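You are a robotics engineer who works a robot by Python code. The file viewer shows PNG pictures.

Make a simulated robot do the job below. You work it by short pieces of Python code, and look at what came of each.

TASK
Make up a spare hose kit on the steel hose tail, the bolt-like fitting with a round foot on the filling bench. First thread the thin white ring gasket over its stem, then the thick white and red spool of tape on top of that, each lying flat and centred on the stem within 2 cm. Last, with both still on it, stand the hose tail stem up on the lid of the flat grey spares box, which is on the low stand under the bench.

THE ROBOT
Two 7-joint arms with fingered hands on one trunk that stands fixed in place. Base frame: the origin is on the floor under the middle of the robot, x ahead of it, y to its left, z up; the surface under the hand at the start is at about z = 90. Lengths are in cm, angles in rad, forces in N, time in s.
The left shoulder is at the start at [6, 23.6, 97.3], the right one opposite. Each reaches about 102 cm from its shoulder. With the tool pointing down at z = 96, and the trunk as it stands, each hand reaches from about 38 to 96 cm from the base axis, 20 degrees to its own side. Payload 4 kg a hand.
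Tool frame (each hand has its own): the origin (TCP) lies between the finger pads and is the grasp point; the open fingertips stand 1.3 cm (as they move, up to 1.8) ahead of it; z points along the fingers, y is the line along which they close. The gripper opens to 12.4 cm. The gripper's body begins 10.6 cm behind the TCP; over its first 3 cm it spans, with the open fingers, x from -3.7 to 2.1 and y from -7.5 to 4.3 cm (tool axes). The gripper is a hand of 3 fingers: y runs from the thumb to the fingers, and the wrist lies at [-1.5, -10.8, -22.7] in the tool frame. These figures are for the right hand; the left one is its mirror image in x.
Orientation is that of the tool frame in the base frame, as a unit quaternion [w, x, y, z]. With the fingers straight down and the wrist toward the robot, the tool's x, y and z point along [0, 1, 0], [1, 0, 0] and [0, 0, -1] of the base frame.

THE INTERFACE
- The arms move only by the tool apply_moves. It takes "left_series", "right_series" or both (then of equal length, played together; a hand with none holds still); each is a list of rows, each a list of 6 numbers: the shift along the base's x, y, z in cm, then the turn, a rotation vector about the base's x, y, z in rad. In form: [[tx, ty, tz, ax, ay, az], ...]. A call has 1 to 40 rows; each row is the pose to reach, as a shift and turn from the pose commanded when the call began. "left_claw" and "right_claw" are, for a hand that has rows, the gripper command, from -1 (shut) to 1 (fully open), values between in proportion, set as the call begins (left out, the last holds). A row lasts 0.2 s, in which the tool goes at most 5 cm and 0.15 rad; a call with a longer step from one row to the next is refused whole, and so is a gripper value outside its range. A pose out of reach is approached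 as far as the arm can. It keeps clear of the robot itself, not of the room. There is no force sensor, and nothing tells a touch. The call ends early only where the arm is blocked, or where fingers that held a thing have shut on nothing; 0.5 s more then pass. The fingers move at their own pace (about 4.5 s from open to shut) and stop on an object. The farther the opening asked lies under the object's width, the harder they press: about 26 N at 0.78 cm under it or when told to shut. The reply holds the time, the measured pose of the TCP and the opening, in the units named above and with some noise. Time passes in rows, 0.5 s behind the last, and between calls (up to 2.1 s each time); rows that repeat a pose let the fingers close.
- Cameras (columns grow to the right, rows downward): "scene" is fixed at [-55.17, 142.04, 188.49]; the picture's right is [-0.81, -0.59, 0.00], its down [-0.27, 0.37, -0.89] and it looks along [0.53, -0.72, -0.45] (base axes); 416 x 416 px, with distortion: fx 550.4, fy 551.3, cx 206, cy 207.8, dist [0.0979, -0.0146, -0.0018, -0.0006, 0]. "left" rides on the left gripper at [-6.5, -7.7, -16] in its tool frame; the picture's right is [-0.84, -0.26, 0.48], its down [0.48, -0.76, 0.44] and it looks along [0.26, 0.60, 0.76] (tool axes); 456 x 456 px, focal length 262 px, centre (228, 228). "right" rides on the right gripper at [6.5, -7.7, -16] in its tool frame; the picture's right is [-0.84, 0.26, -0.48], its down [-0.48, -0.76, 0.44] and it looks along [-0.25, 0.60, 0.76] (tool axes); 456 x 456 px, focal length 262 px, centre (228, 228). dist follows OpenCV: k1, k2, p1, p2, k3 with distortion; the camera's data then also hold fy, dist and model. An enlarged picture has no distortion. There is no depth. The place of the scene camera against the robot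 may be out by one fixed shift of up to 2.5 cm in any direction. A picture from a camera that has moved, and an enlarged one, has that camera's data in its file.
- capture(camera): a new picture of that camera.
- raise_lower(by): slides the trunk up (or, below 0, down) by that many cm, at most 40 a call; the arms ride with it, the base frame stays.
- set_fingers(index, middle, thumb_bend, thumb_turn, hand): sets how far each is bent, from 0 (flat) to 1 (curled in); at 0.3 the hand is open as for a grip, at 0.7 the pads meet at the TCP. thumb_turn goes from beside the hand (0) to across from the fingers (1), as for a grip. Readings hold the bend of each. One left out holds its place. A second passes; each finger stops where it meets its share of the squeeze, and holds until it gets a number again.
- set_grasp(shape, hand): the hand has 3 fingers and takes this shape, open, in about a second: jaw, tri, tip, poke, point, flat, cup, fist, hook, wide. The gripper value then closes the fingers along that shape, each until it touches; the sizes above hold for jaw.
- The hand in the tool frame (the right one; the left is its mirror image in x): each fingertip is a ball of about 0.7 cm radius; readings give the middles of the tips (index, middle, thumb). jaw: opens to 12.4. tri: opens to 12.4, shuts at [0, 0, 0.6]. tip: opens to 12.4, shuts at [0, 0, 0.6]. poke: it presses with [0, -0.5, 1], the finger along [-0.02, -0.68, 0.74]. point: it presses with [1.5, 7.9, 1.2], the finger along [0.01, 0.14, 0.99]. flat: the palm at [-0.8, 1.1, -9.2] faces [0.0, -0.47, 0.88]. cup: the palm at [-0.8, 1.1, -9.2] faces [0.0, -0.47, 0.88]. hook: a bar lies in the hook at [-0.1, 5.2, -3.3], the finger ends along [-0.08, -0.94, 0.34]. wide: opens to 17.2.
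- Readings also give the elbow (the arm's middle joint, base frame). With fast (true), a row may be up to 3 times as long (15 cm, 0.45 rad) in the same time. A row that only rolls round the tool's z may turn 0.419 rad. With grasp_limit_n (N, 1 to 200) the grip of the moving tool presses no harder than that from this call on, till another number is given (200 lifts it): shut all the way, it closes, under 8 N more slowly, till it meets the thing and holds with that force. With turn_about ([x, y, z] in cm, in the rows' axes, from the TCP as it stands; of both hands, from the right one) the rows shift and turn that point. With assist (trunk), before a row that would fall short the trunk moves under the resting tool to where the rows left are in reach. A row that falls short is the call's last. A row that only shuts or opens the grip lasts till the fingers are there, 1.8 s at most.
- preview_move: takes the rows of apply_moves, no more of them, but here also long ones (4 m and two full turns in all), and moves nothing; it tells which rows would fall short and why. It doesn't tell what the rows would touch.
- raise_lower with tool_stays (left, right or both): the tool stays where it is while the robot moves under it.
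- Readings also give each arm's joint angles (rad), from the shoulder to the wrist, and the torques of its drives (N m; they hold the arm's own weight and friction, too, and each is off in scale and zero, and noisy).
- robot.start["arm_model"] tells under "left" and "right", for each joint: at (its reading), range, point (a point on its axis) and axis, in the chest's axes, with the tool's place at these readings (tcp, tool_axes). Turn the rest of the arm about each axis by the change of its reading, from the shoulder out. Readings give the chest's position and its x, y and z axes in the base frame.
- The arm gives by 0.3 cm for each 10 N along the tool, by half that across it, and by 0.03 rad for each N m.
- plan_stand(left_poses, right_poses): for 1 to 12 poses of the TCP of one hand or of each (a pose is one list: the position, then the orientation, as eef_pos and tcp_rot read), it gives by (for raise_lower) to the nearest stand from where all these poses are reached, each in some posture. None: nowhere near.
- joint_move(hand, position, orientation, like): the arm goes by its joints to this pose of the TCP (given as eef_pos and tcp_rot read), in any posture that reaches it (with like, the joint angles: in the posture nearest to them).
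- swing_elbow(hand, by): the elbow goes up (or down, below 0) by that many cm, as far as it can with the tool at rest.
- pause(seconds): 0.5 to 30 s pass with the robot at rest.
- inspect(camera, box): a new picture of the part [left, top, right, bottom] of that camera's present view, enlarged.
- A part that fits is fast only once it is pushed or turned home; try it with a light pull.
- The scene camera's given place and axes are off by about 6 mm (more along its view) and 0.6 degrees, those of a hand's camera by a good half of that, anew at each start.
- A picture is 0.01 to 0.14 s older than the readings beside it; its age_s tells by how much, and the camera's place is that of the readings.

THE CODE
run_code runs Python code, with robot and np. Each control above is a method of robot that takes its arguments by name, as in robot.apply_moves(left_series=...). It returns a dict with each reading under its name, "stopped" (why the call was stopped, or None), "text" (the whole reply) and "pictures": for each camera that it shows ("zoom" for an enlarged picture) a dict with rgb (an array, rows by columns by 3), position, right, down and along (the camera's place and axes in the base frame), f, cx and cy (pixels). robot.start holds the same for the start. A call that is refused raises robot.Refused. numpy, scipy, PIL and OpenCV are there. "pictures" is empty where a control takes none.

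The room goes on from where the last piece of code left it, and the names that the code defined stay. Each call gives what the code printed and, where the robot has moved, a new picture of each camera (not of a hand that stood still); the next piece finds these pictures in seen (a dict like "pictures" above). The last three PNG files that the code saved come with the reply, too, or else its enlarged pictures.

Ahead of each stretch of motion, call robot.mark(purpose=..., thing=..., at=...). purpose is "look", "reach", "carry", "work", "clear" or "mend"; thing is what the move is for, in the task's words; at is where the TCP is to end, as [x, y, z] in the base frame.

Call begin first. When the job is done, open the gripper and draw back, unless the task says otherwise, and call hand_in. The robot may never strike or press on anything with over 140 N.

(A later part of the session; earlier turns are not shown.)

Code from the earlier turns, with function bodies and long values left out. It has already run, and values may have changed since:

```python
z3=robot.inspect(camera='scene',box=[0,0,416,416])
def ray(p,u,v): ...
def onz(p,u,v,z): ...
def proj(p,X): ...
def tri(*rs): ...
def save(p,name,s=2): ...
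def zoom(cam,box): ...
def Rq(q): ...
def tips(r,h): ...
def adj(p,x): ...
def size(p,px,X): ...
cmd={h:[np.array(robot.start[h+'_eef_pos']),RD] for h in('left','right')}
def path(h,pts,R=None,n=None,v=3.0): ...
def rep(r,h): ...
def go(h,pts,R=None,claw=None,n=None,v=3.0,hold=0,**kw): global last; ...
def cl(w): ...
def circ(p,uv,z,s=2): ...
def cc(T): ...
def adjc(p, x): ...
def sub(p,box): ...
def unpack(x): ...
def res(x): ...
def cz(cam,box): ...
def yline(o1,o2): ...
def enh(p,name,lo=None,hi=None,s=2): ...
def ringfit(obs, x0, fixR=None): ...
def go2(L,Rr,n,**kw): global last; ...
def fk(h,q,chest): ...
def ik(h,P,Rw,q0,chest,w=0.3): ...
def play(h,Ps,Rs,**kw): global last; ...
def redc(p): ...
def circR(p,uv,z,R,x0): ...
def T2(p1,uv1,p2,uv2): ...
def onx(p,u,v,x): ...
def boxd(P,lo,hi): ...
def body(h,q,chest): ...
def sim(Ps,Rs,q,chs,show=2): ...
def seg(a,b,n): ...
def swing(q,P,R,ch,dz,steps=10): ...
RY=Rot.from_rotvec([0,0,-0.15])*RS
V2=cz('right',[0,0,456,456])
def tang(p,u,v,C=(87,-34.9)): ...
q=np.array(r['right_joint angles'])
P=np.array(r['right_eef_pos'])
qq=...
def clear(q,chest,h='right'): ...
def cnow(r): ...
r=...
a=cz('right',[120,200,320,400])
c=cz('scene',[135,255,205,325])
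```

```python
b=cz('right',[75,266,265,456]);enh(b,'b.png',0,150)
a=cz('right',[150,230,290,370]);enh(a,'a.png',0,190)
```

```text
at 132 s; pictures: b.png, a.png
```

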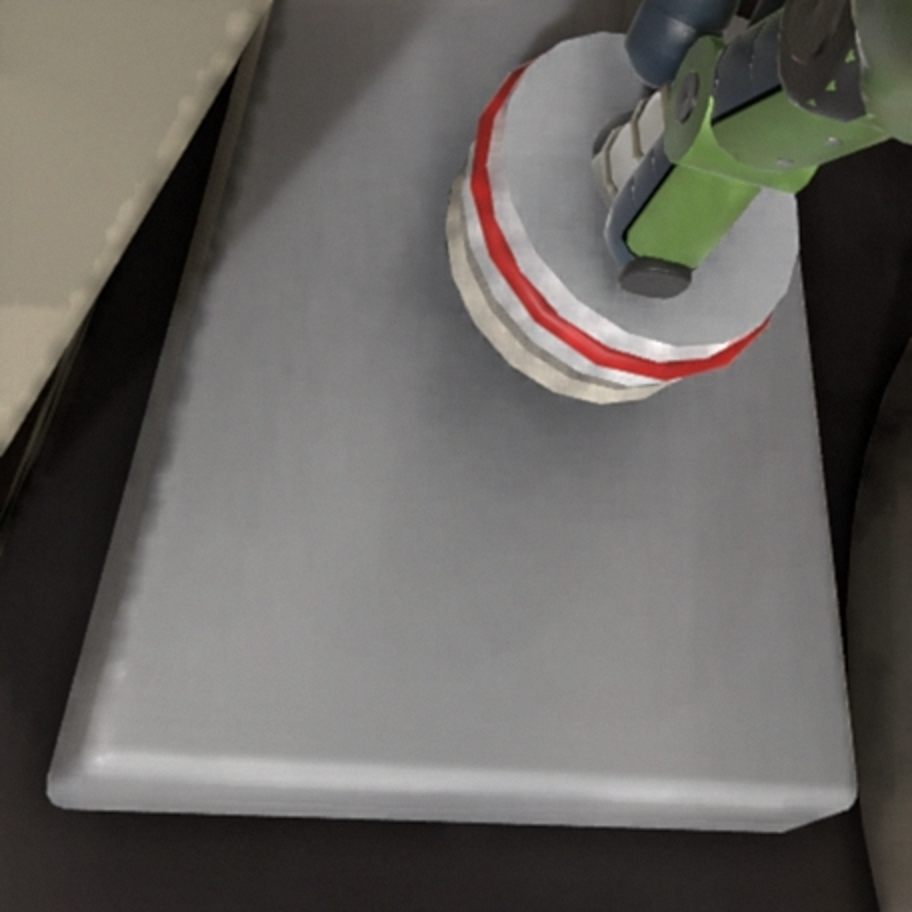

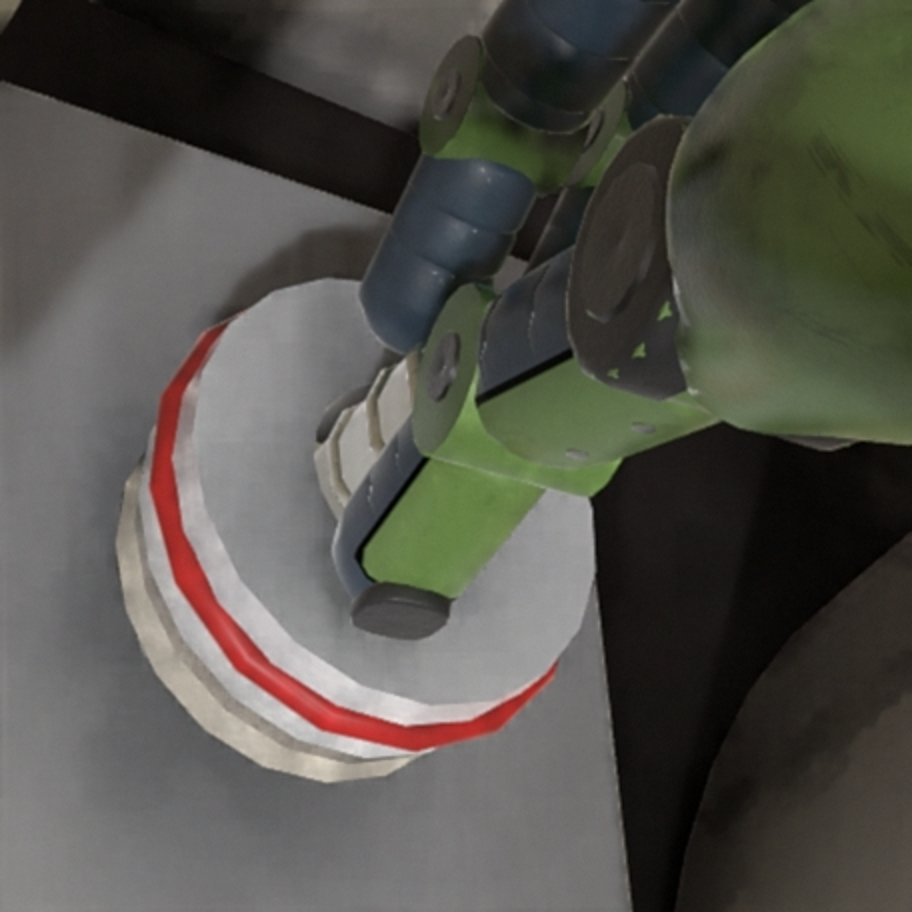

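```python
k1=T2(b,(97,762),c,(300,531));k2=T2(b,(850,796),c,(470,393));print(k1,k2)
zl_=(k1[0][2]+k2[0][2])/2+0.05
off=cmd['right'][0][2]-r['right_eef_pos'][2]
zt=zl_+4.33+off-0.1;print(zl_,zt)
assert 37.2<zl_<38.1
r=go('right',[[91.1,-15.45,zt]],n=5);print(cnow(r))
a=cz('right',[150,230,290,370]);c=cz('scene',[142,270,178,306])
enh(a,'a.png',0,190);enh(c,'c.png',0,150)
```

```text
(array([ 84.388, -10.648,  37.693]), [0.05131388623041497, 0.051313886230416134]) (array([ 84.969, -21.705,  37.615]), [0.07007330921737998, 0.07007330921737318])
37.70380661834827 42.10380661834826
right t 135.4 stopped None pos [90.86, -15.35, 42.06] cmd [ 91.1   -15.45   42.104] rot err [ 0.    -0.002  0.003] w 1.33
  tips [[0.83, 1.4, 0.51], [-1.01, 1.55, 0.49], [-0.12, -1.04, 0.77]] bend [0.66, 0.64, 0.66, 1.0] elbow [43.73, -36.27, 64.34]
  q [0.391, 1.412, 1.134, 1.161, -2.374, 0.965, 1.21] tau [-9.95, -28.45, 9.77, 0.23, -0.46, 0.0, -0.32] chest [0.15, 0.1, 63.81]
{'bench': 15.1, 'panel': 2.6, 'bucket': 2.7, 'stand': 10.0}
at 135 s; pictures: scene, right, a.png, c.png
```

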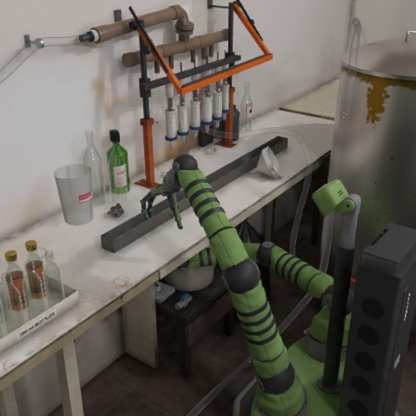

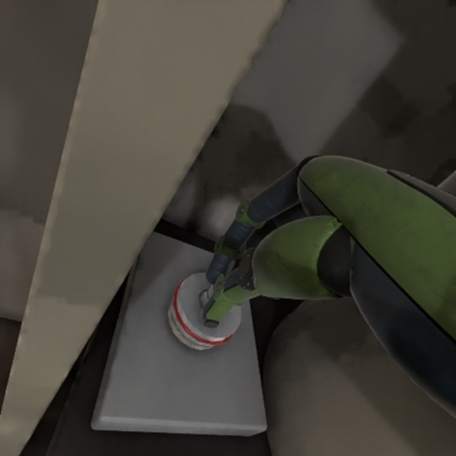

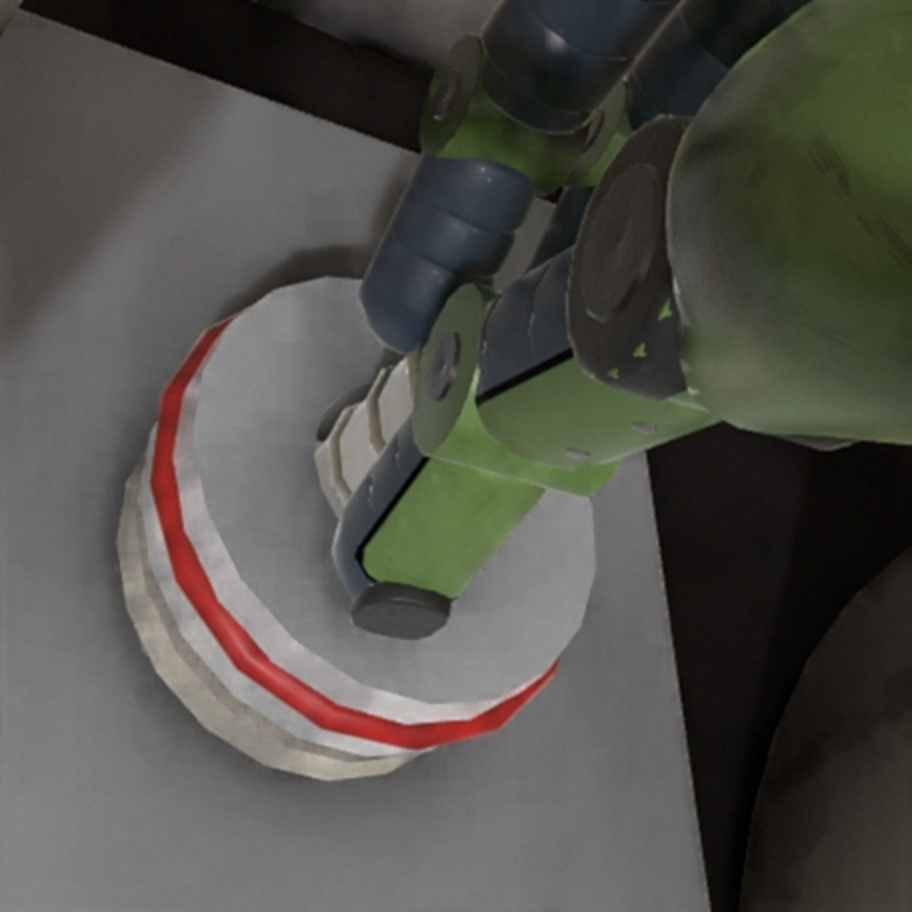

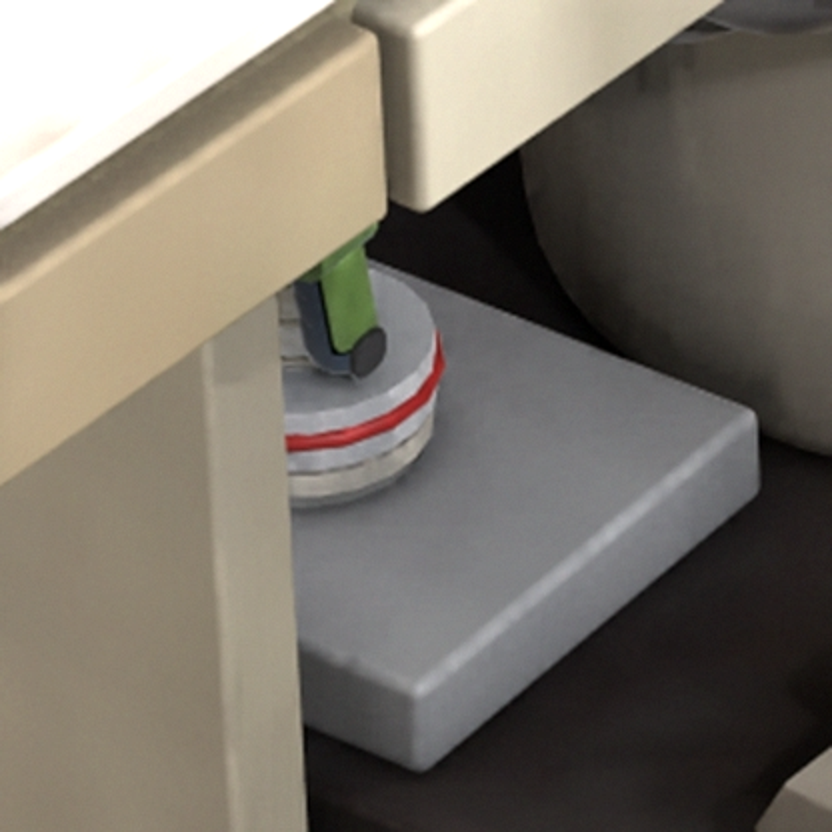

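```python
robot.mark(purpose='clear',thing='steel hose tail',at=[72,-12.4,50])
p0=cmd['right'][0]
r=play('right',[p0+[0,0,0.03],p0+[0,0,0.2],p0+[0,0,0.45]],[RY]*3,right_claw=cl(4.0))
print(tips(r,'right'))
a=cz('right',[150,230,290,370]);c=cz('scene',[142,270,178,306])
enh(a,'a.png',0,190);enh(c,'c.png',0,150)
```

```text
right t 137.6 stopped None pos [91.06, -15.49, 42.4] cmd [ 91.1   -15.45   42.554] rot err [ 0.002 -0.001  0.   ] w 4.09
  tips [[0.76, 2.69, 0.51], [-0.89, 2.67, 0.51], [-0.14, -2.9, 0.73]] bend [0.57, 0.57, 0.57, 1.0] elbow [43.81, -36.09, 64.46]
  q [0.391, 1.405, 1.134, 1.162, -2.367, 0.969, 1.206] tau [-10.32, -28.25, 10.38, -0.34, -0.51, -0.28, -0.43] chest [0.14, -0.07, 63.7]
[[ 93.865 -15.146  42.698]
 [ 93.599 -16.774  42.689]
 [ 88.507 -15.242  40.856]]
at 138 s; pictures: scene, right, a.png, c.png
```

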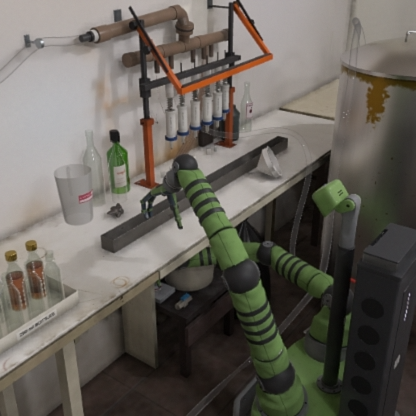

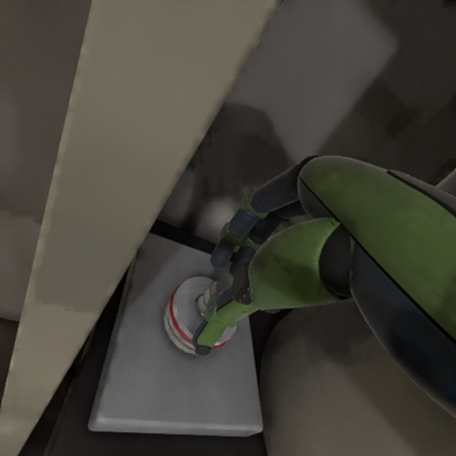

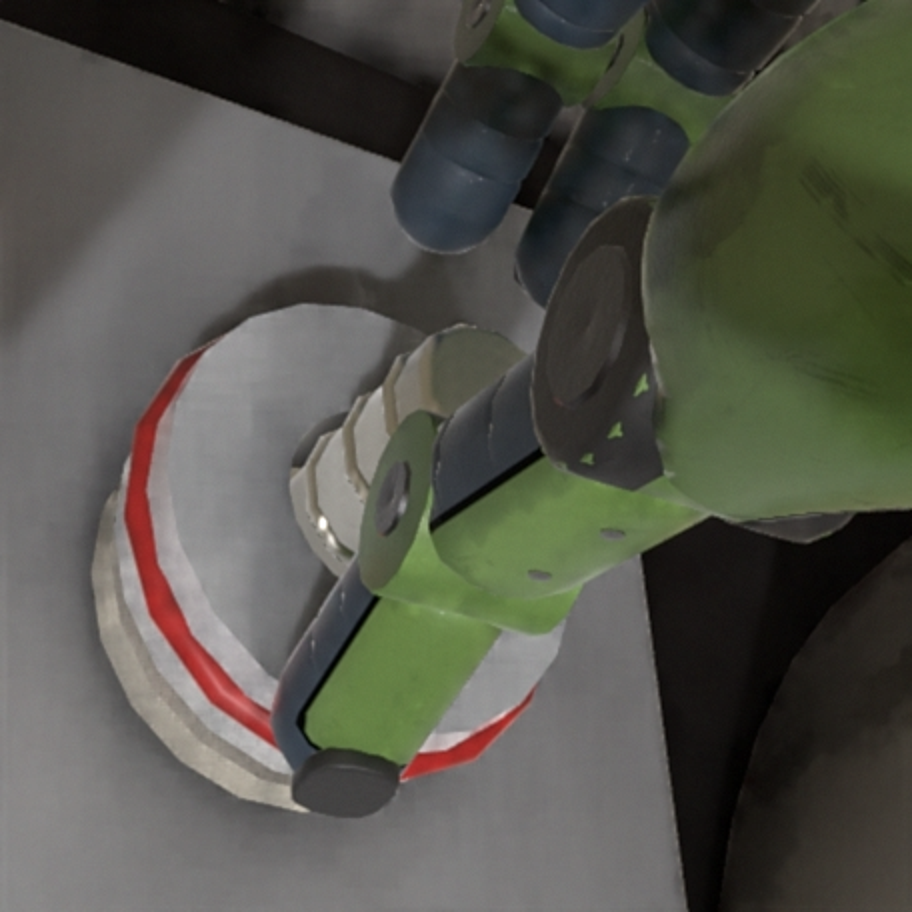

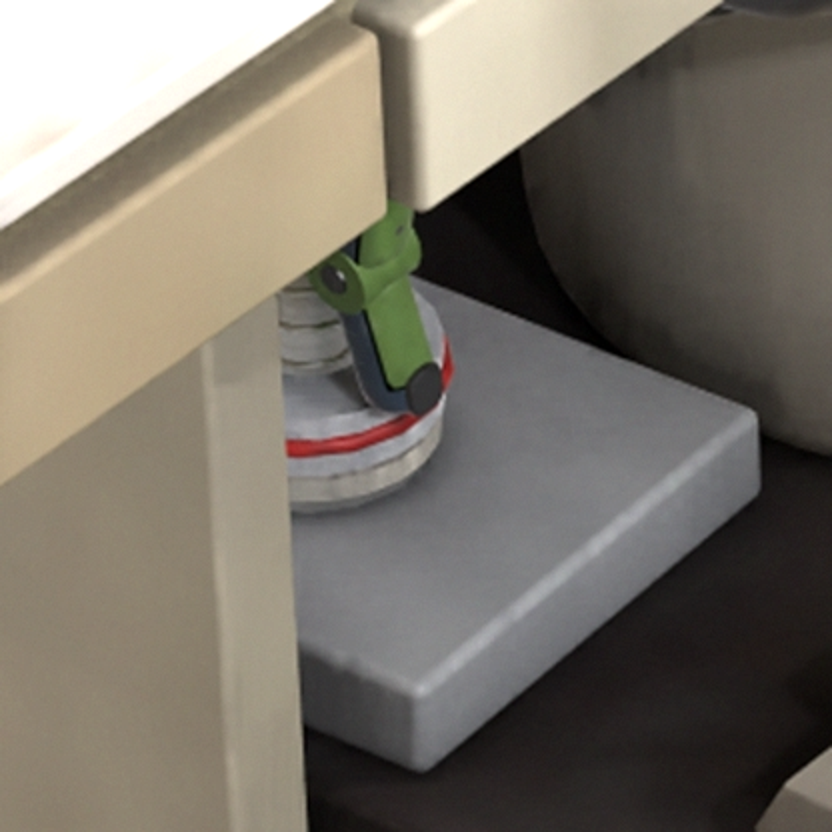

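```python
r=go('right',[[90.9,-15.4,45.6],[87,-14.9,47.2],[70,-12,50]],n=14,claw=1.0);print(cnow(r))
Vf=cz('right',[0,0,456,456]);uv=proj(Vf,[91.3,-15.5,40])[0];print(uv)
a=cz('right',[uv[0]-50,uv[1]-50,uv[0]+50,uv[1]+50]);c=cz('scene',[140,260,210,330])
enh(a,'a.png',0,170);enh(c,'c.png',0,150)
now=zoom('scene',[0,0,416,416])
save(np.hstack([z3['pictures']['zoom']['rgb'],now['rgb']]),'b.png',1.6)
```

```text
right t 142.8 stopped None pos [69.92, -12.01, 49.76] cmd [ 70. -12.  50.] rot err [-0.001 -0.001 -0.   ] w 12.39
  tips [[0.8, 6.88, 0.48], [-0.84, 6.89, 0.47], [-0.02, -6.87, 0.22]] bend [0.3, 0.3, 0.3, 0.98] elbow [38.55, -45.28, 71.88]
  q [0.6, 1.155, 1.248, 1.984, -2.351, 1.395, 1.578] tau [-7.82, -22.38, 11.53, -0.68, -0.68, 0.25, -0.42] chest [0.14, -0.03, 63.88]
{'bench': 8.2, 'panel': 10.1, 'bucket': 10.4, 'stand': 17.7}
[205.411 217.677]
at 143 s; pictures: scene, right, a.png, c.png, b.png
```

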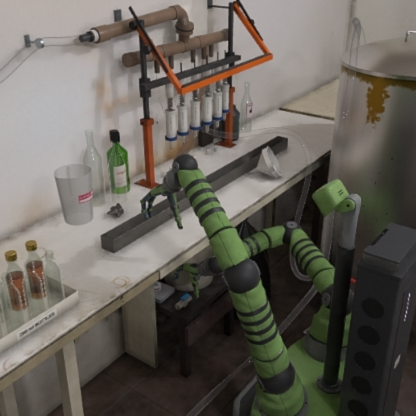

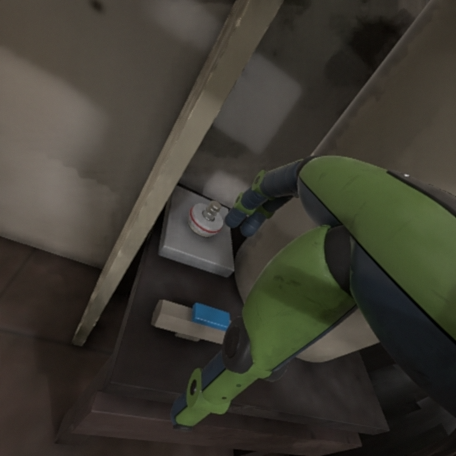

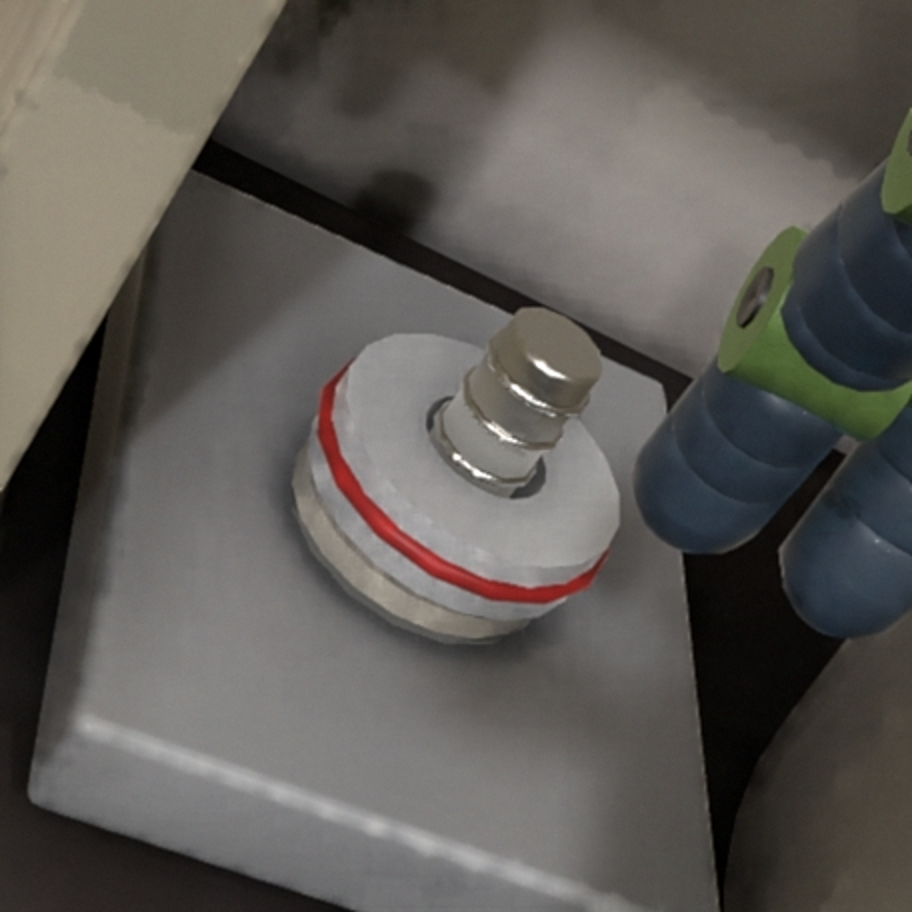

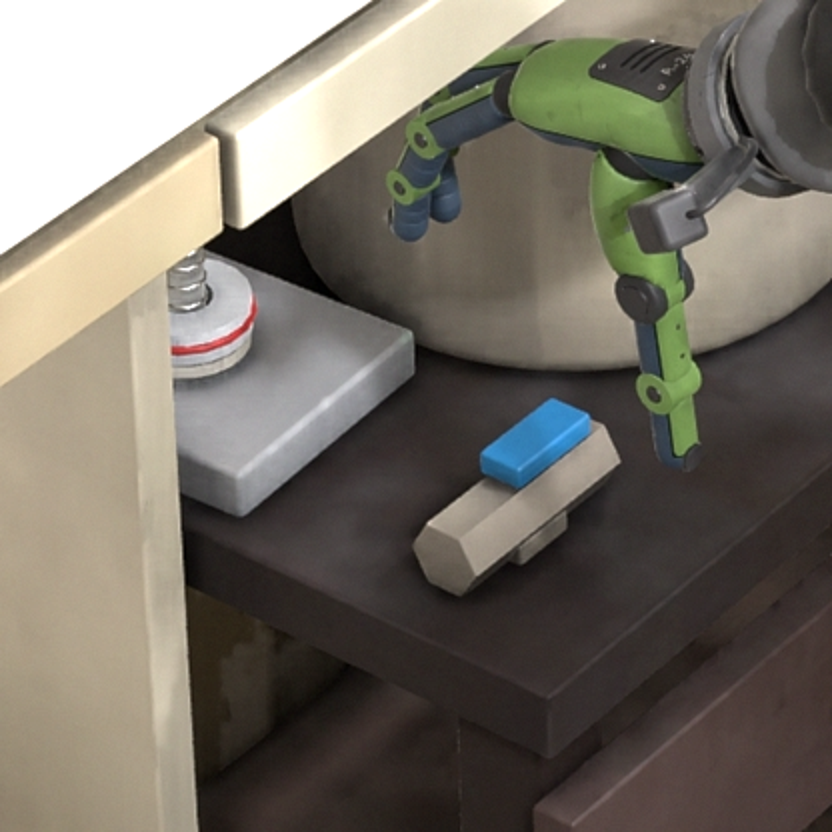

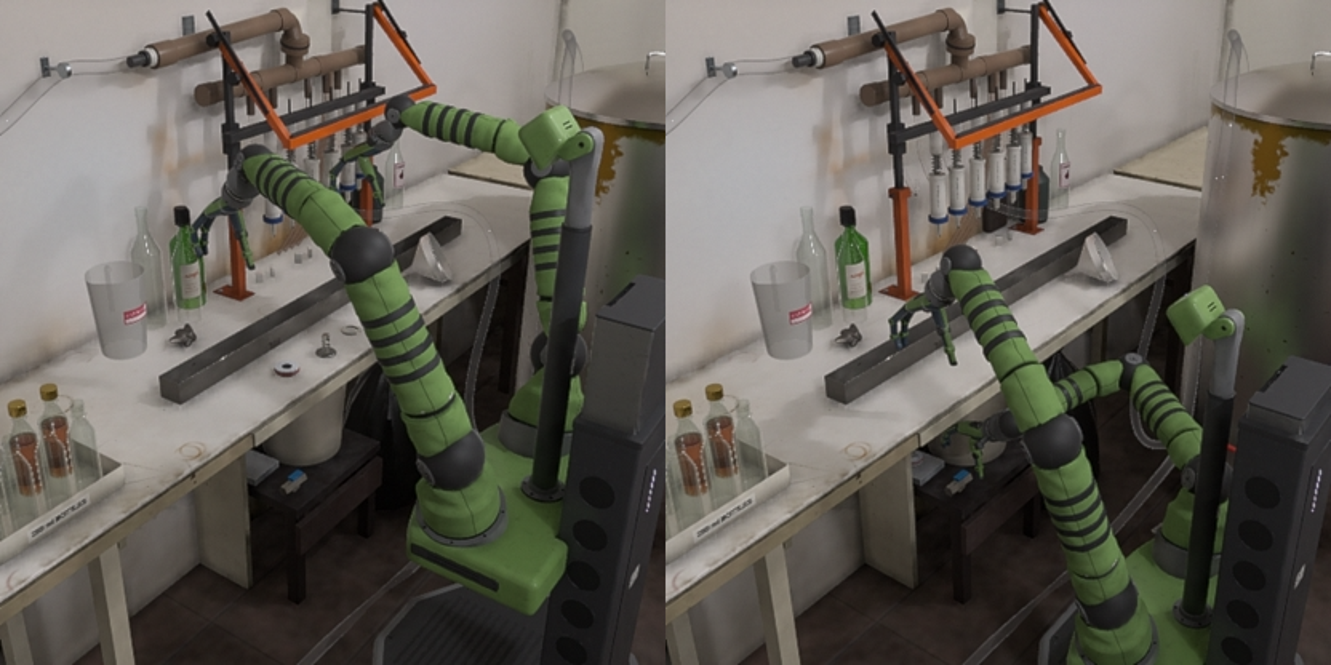

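Request:
hand_in()

```text
Handed in.
```

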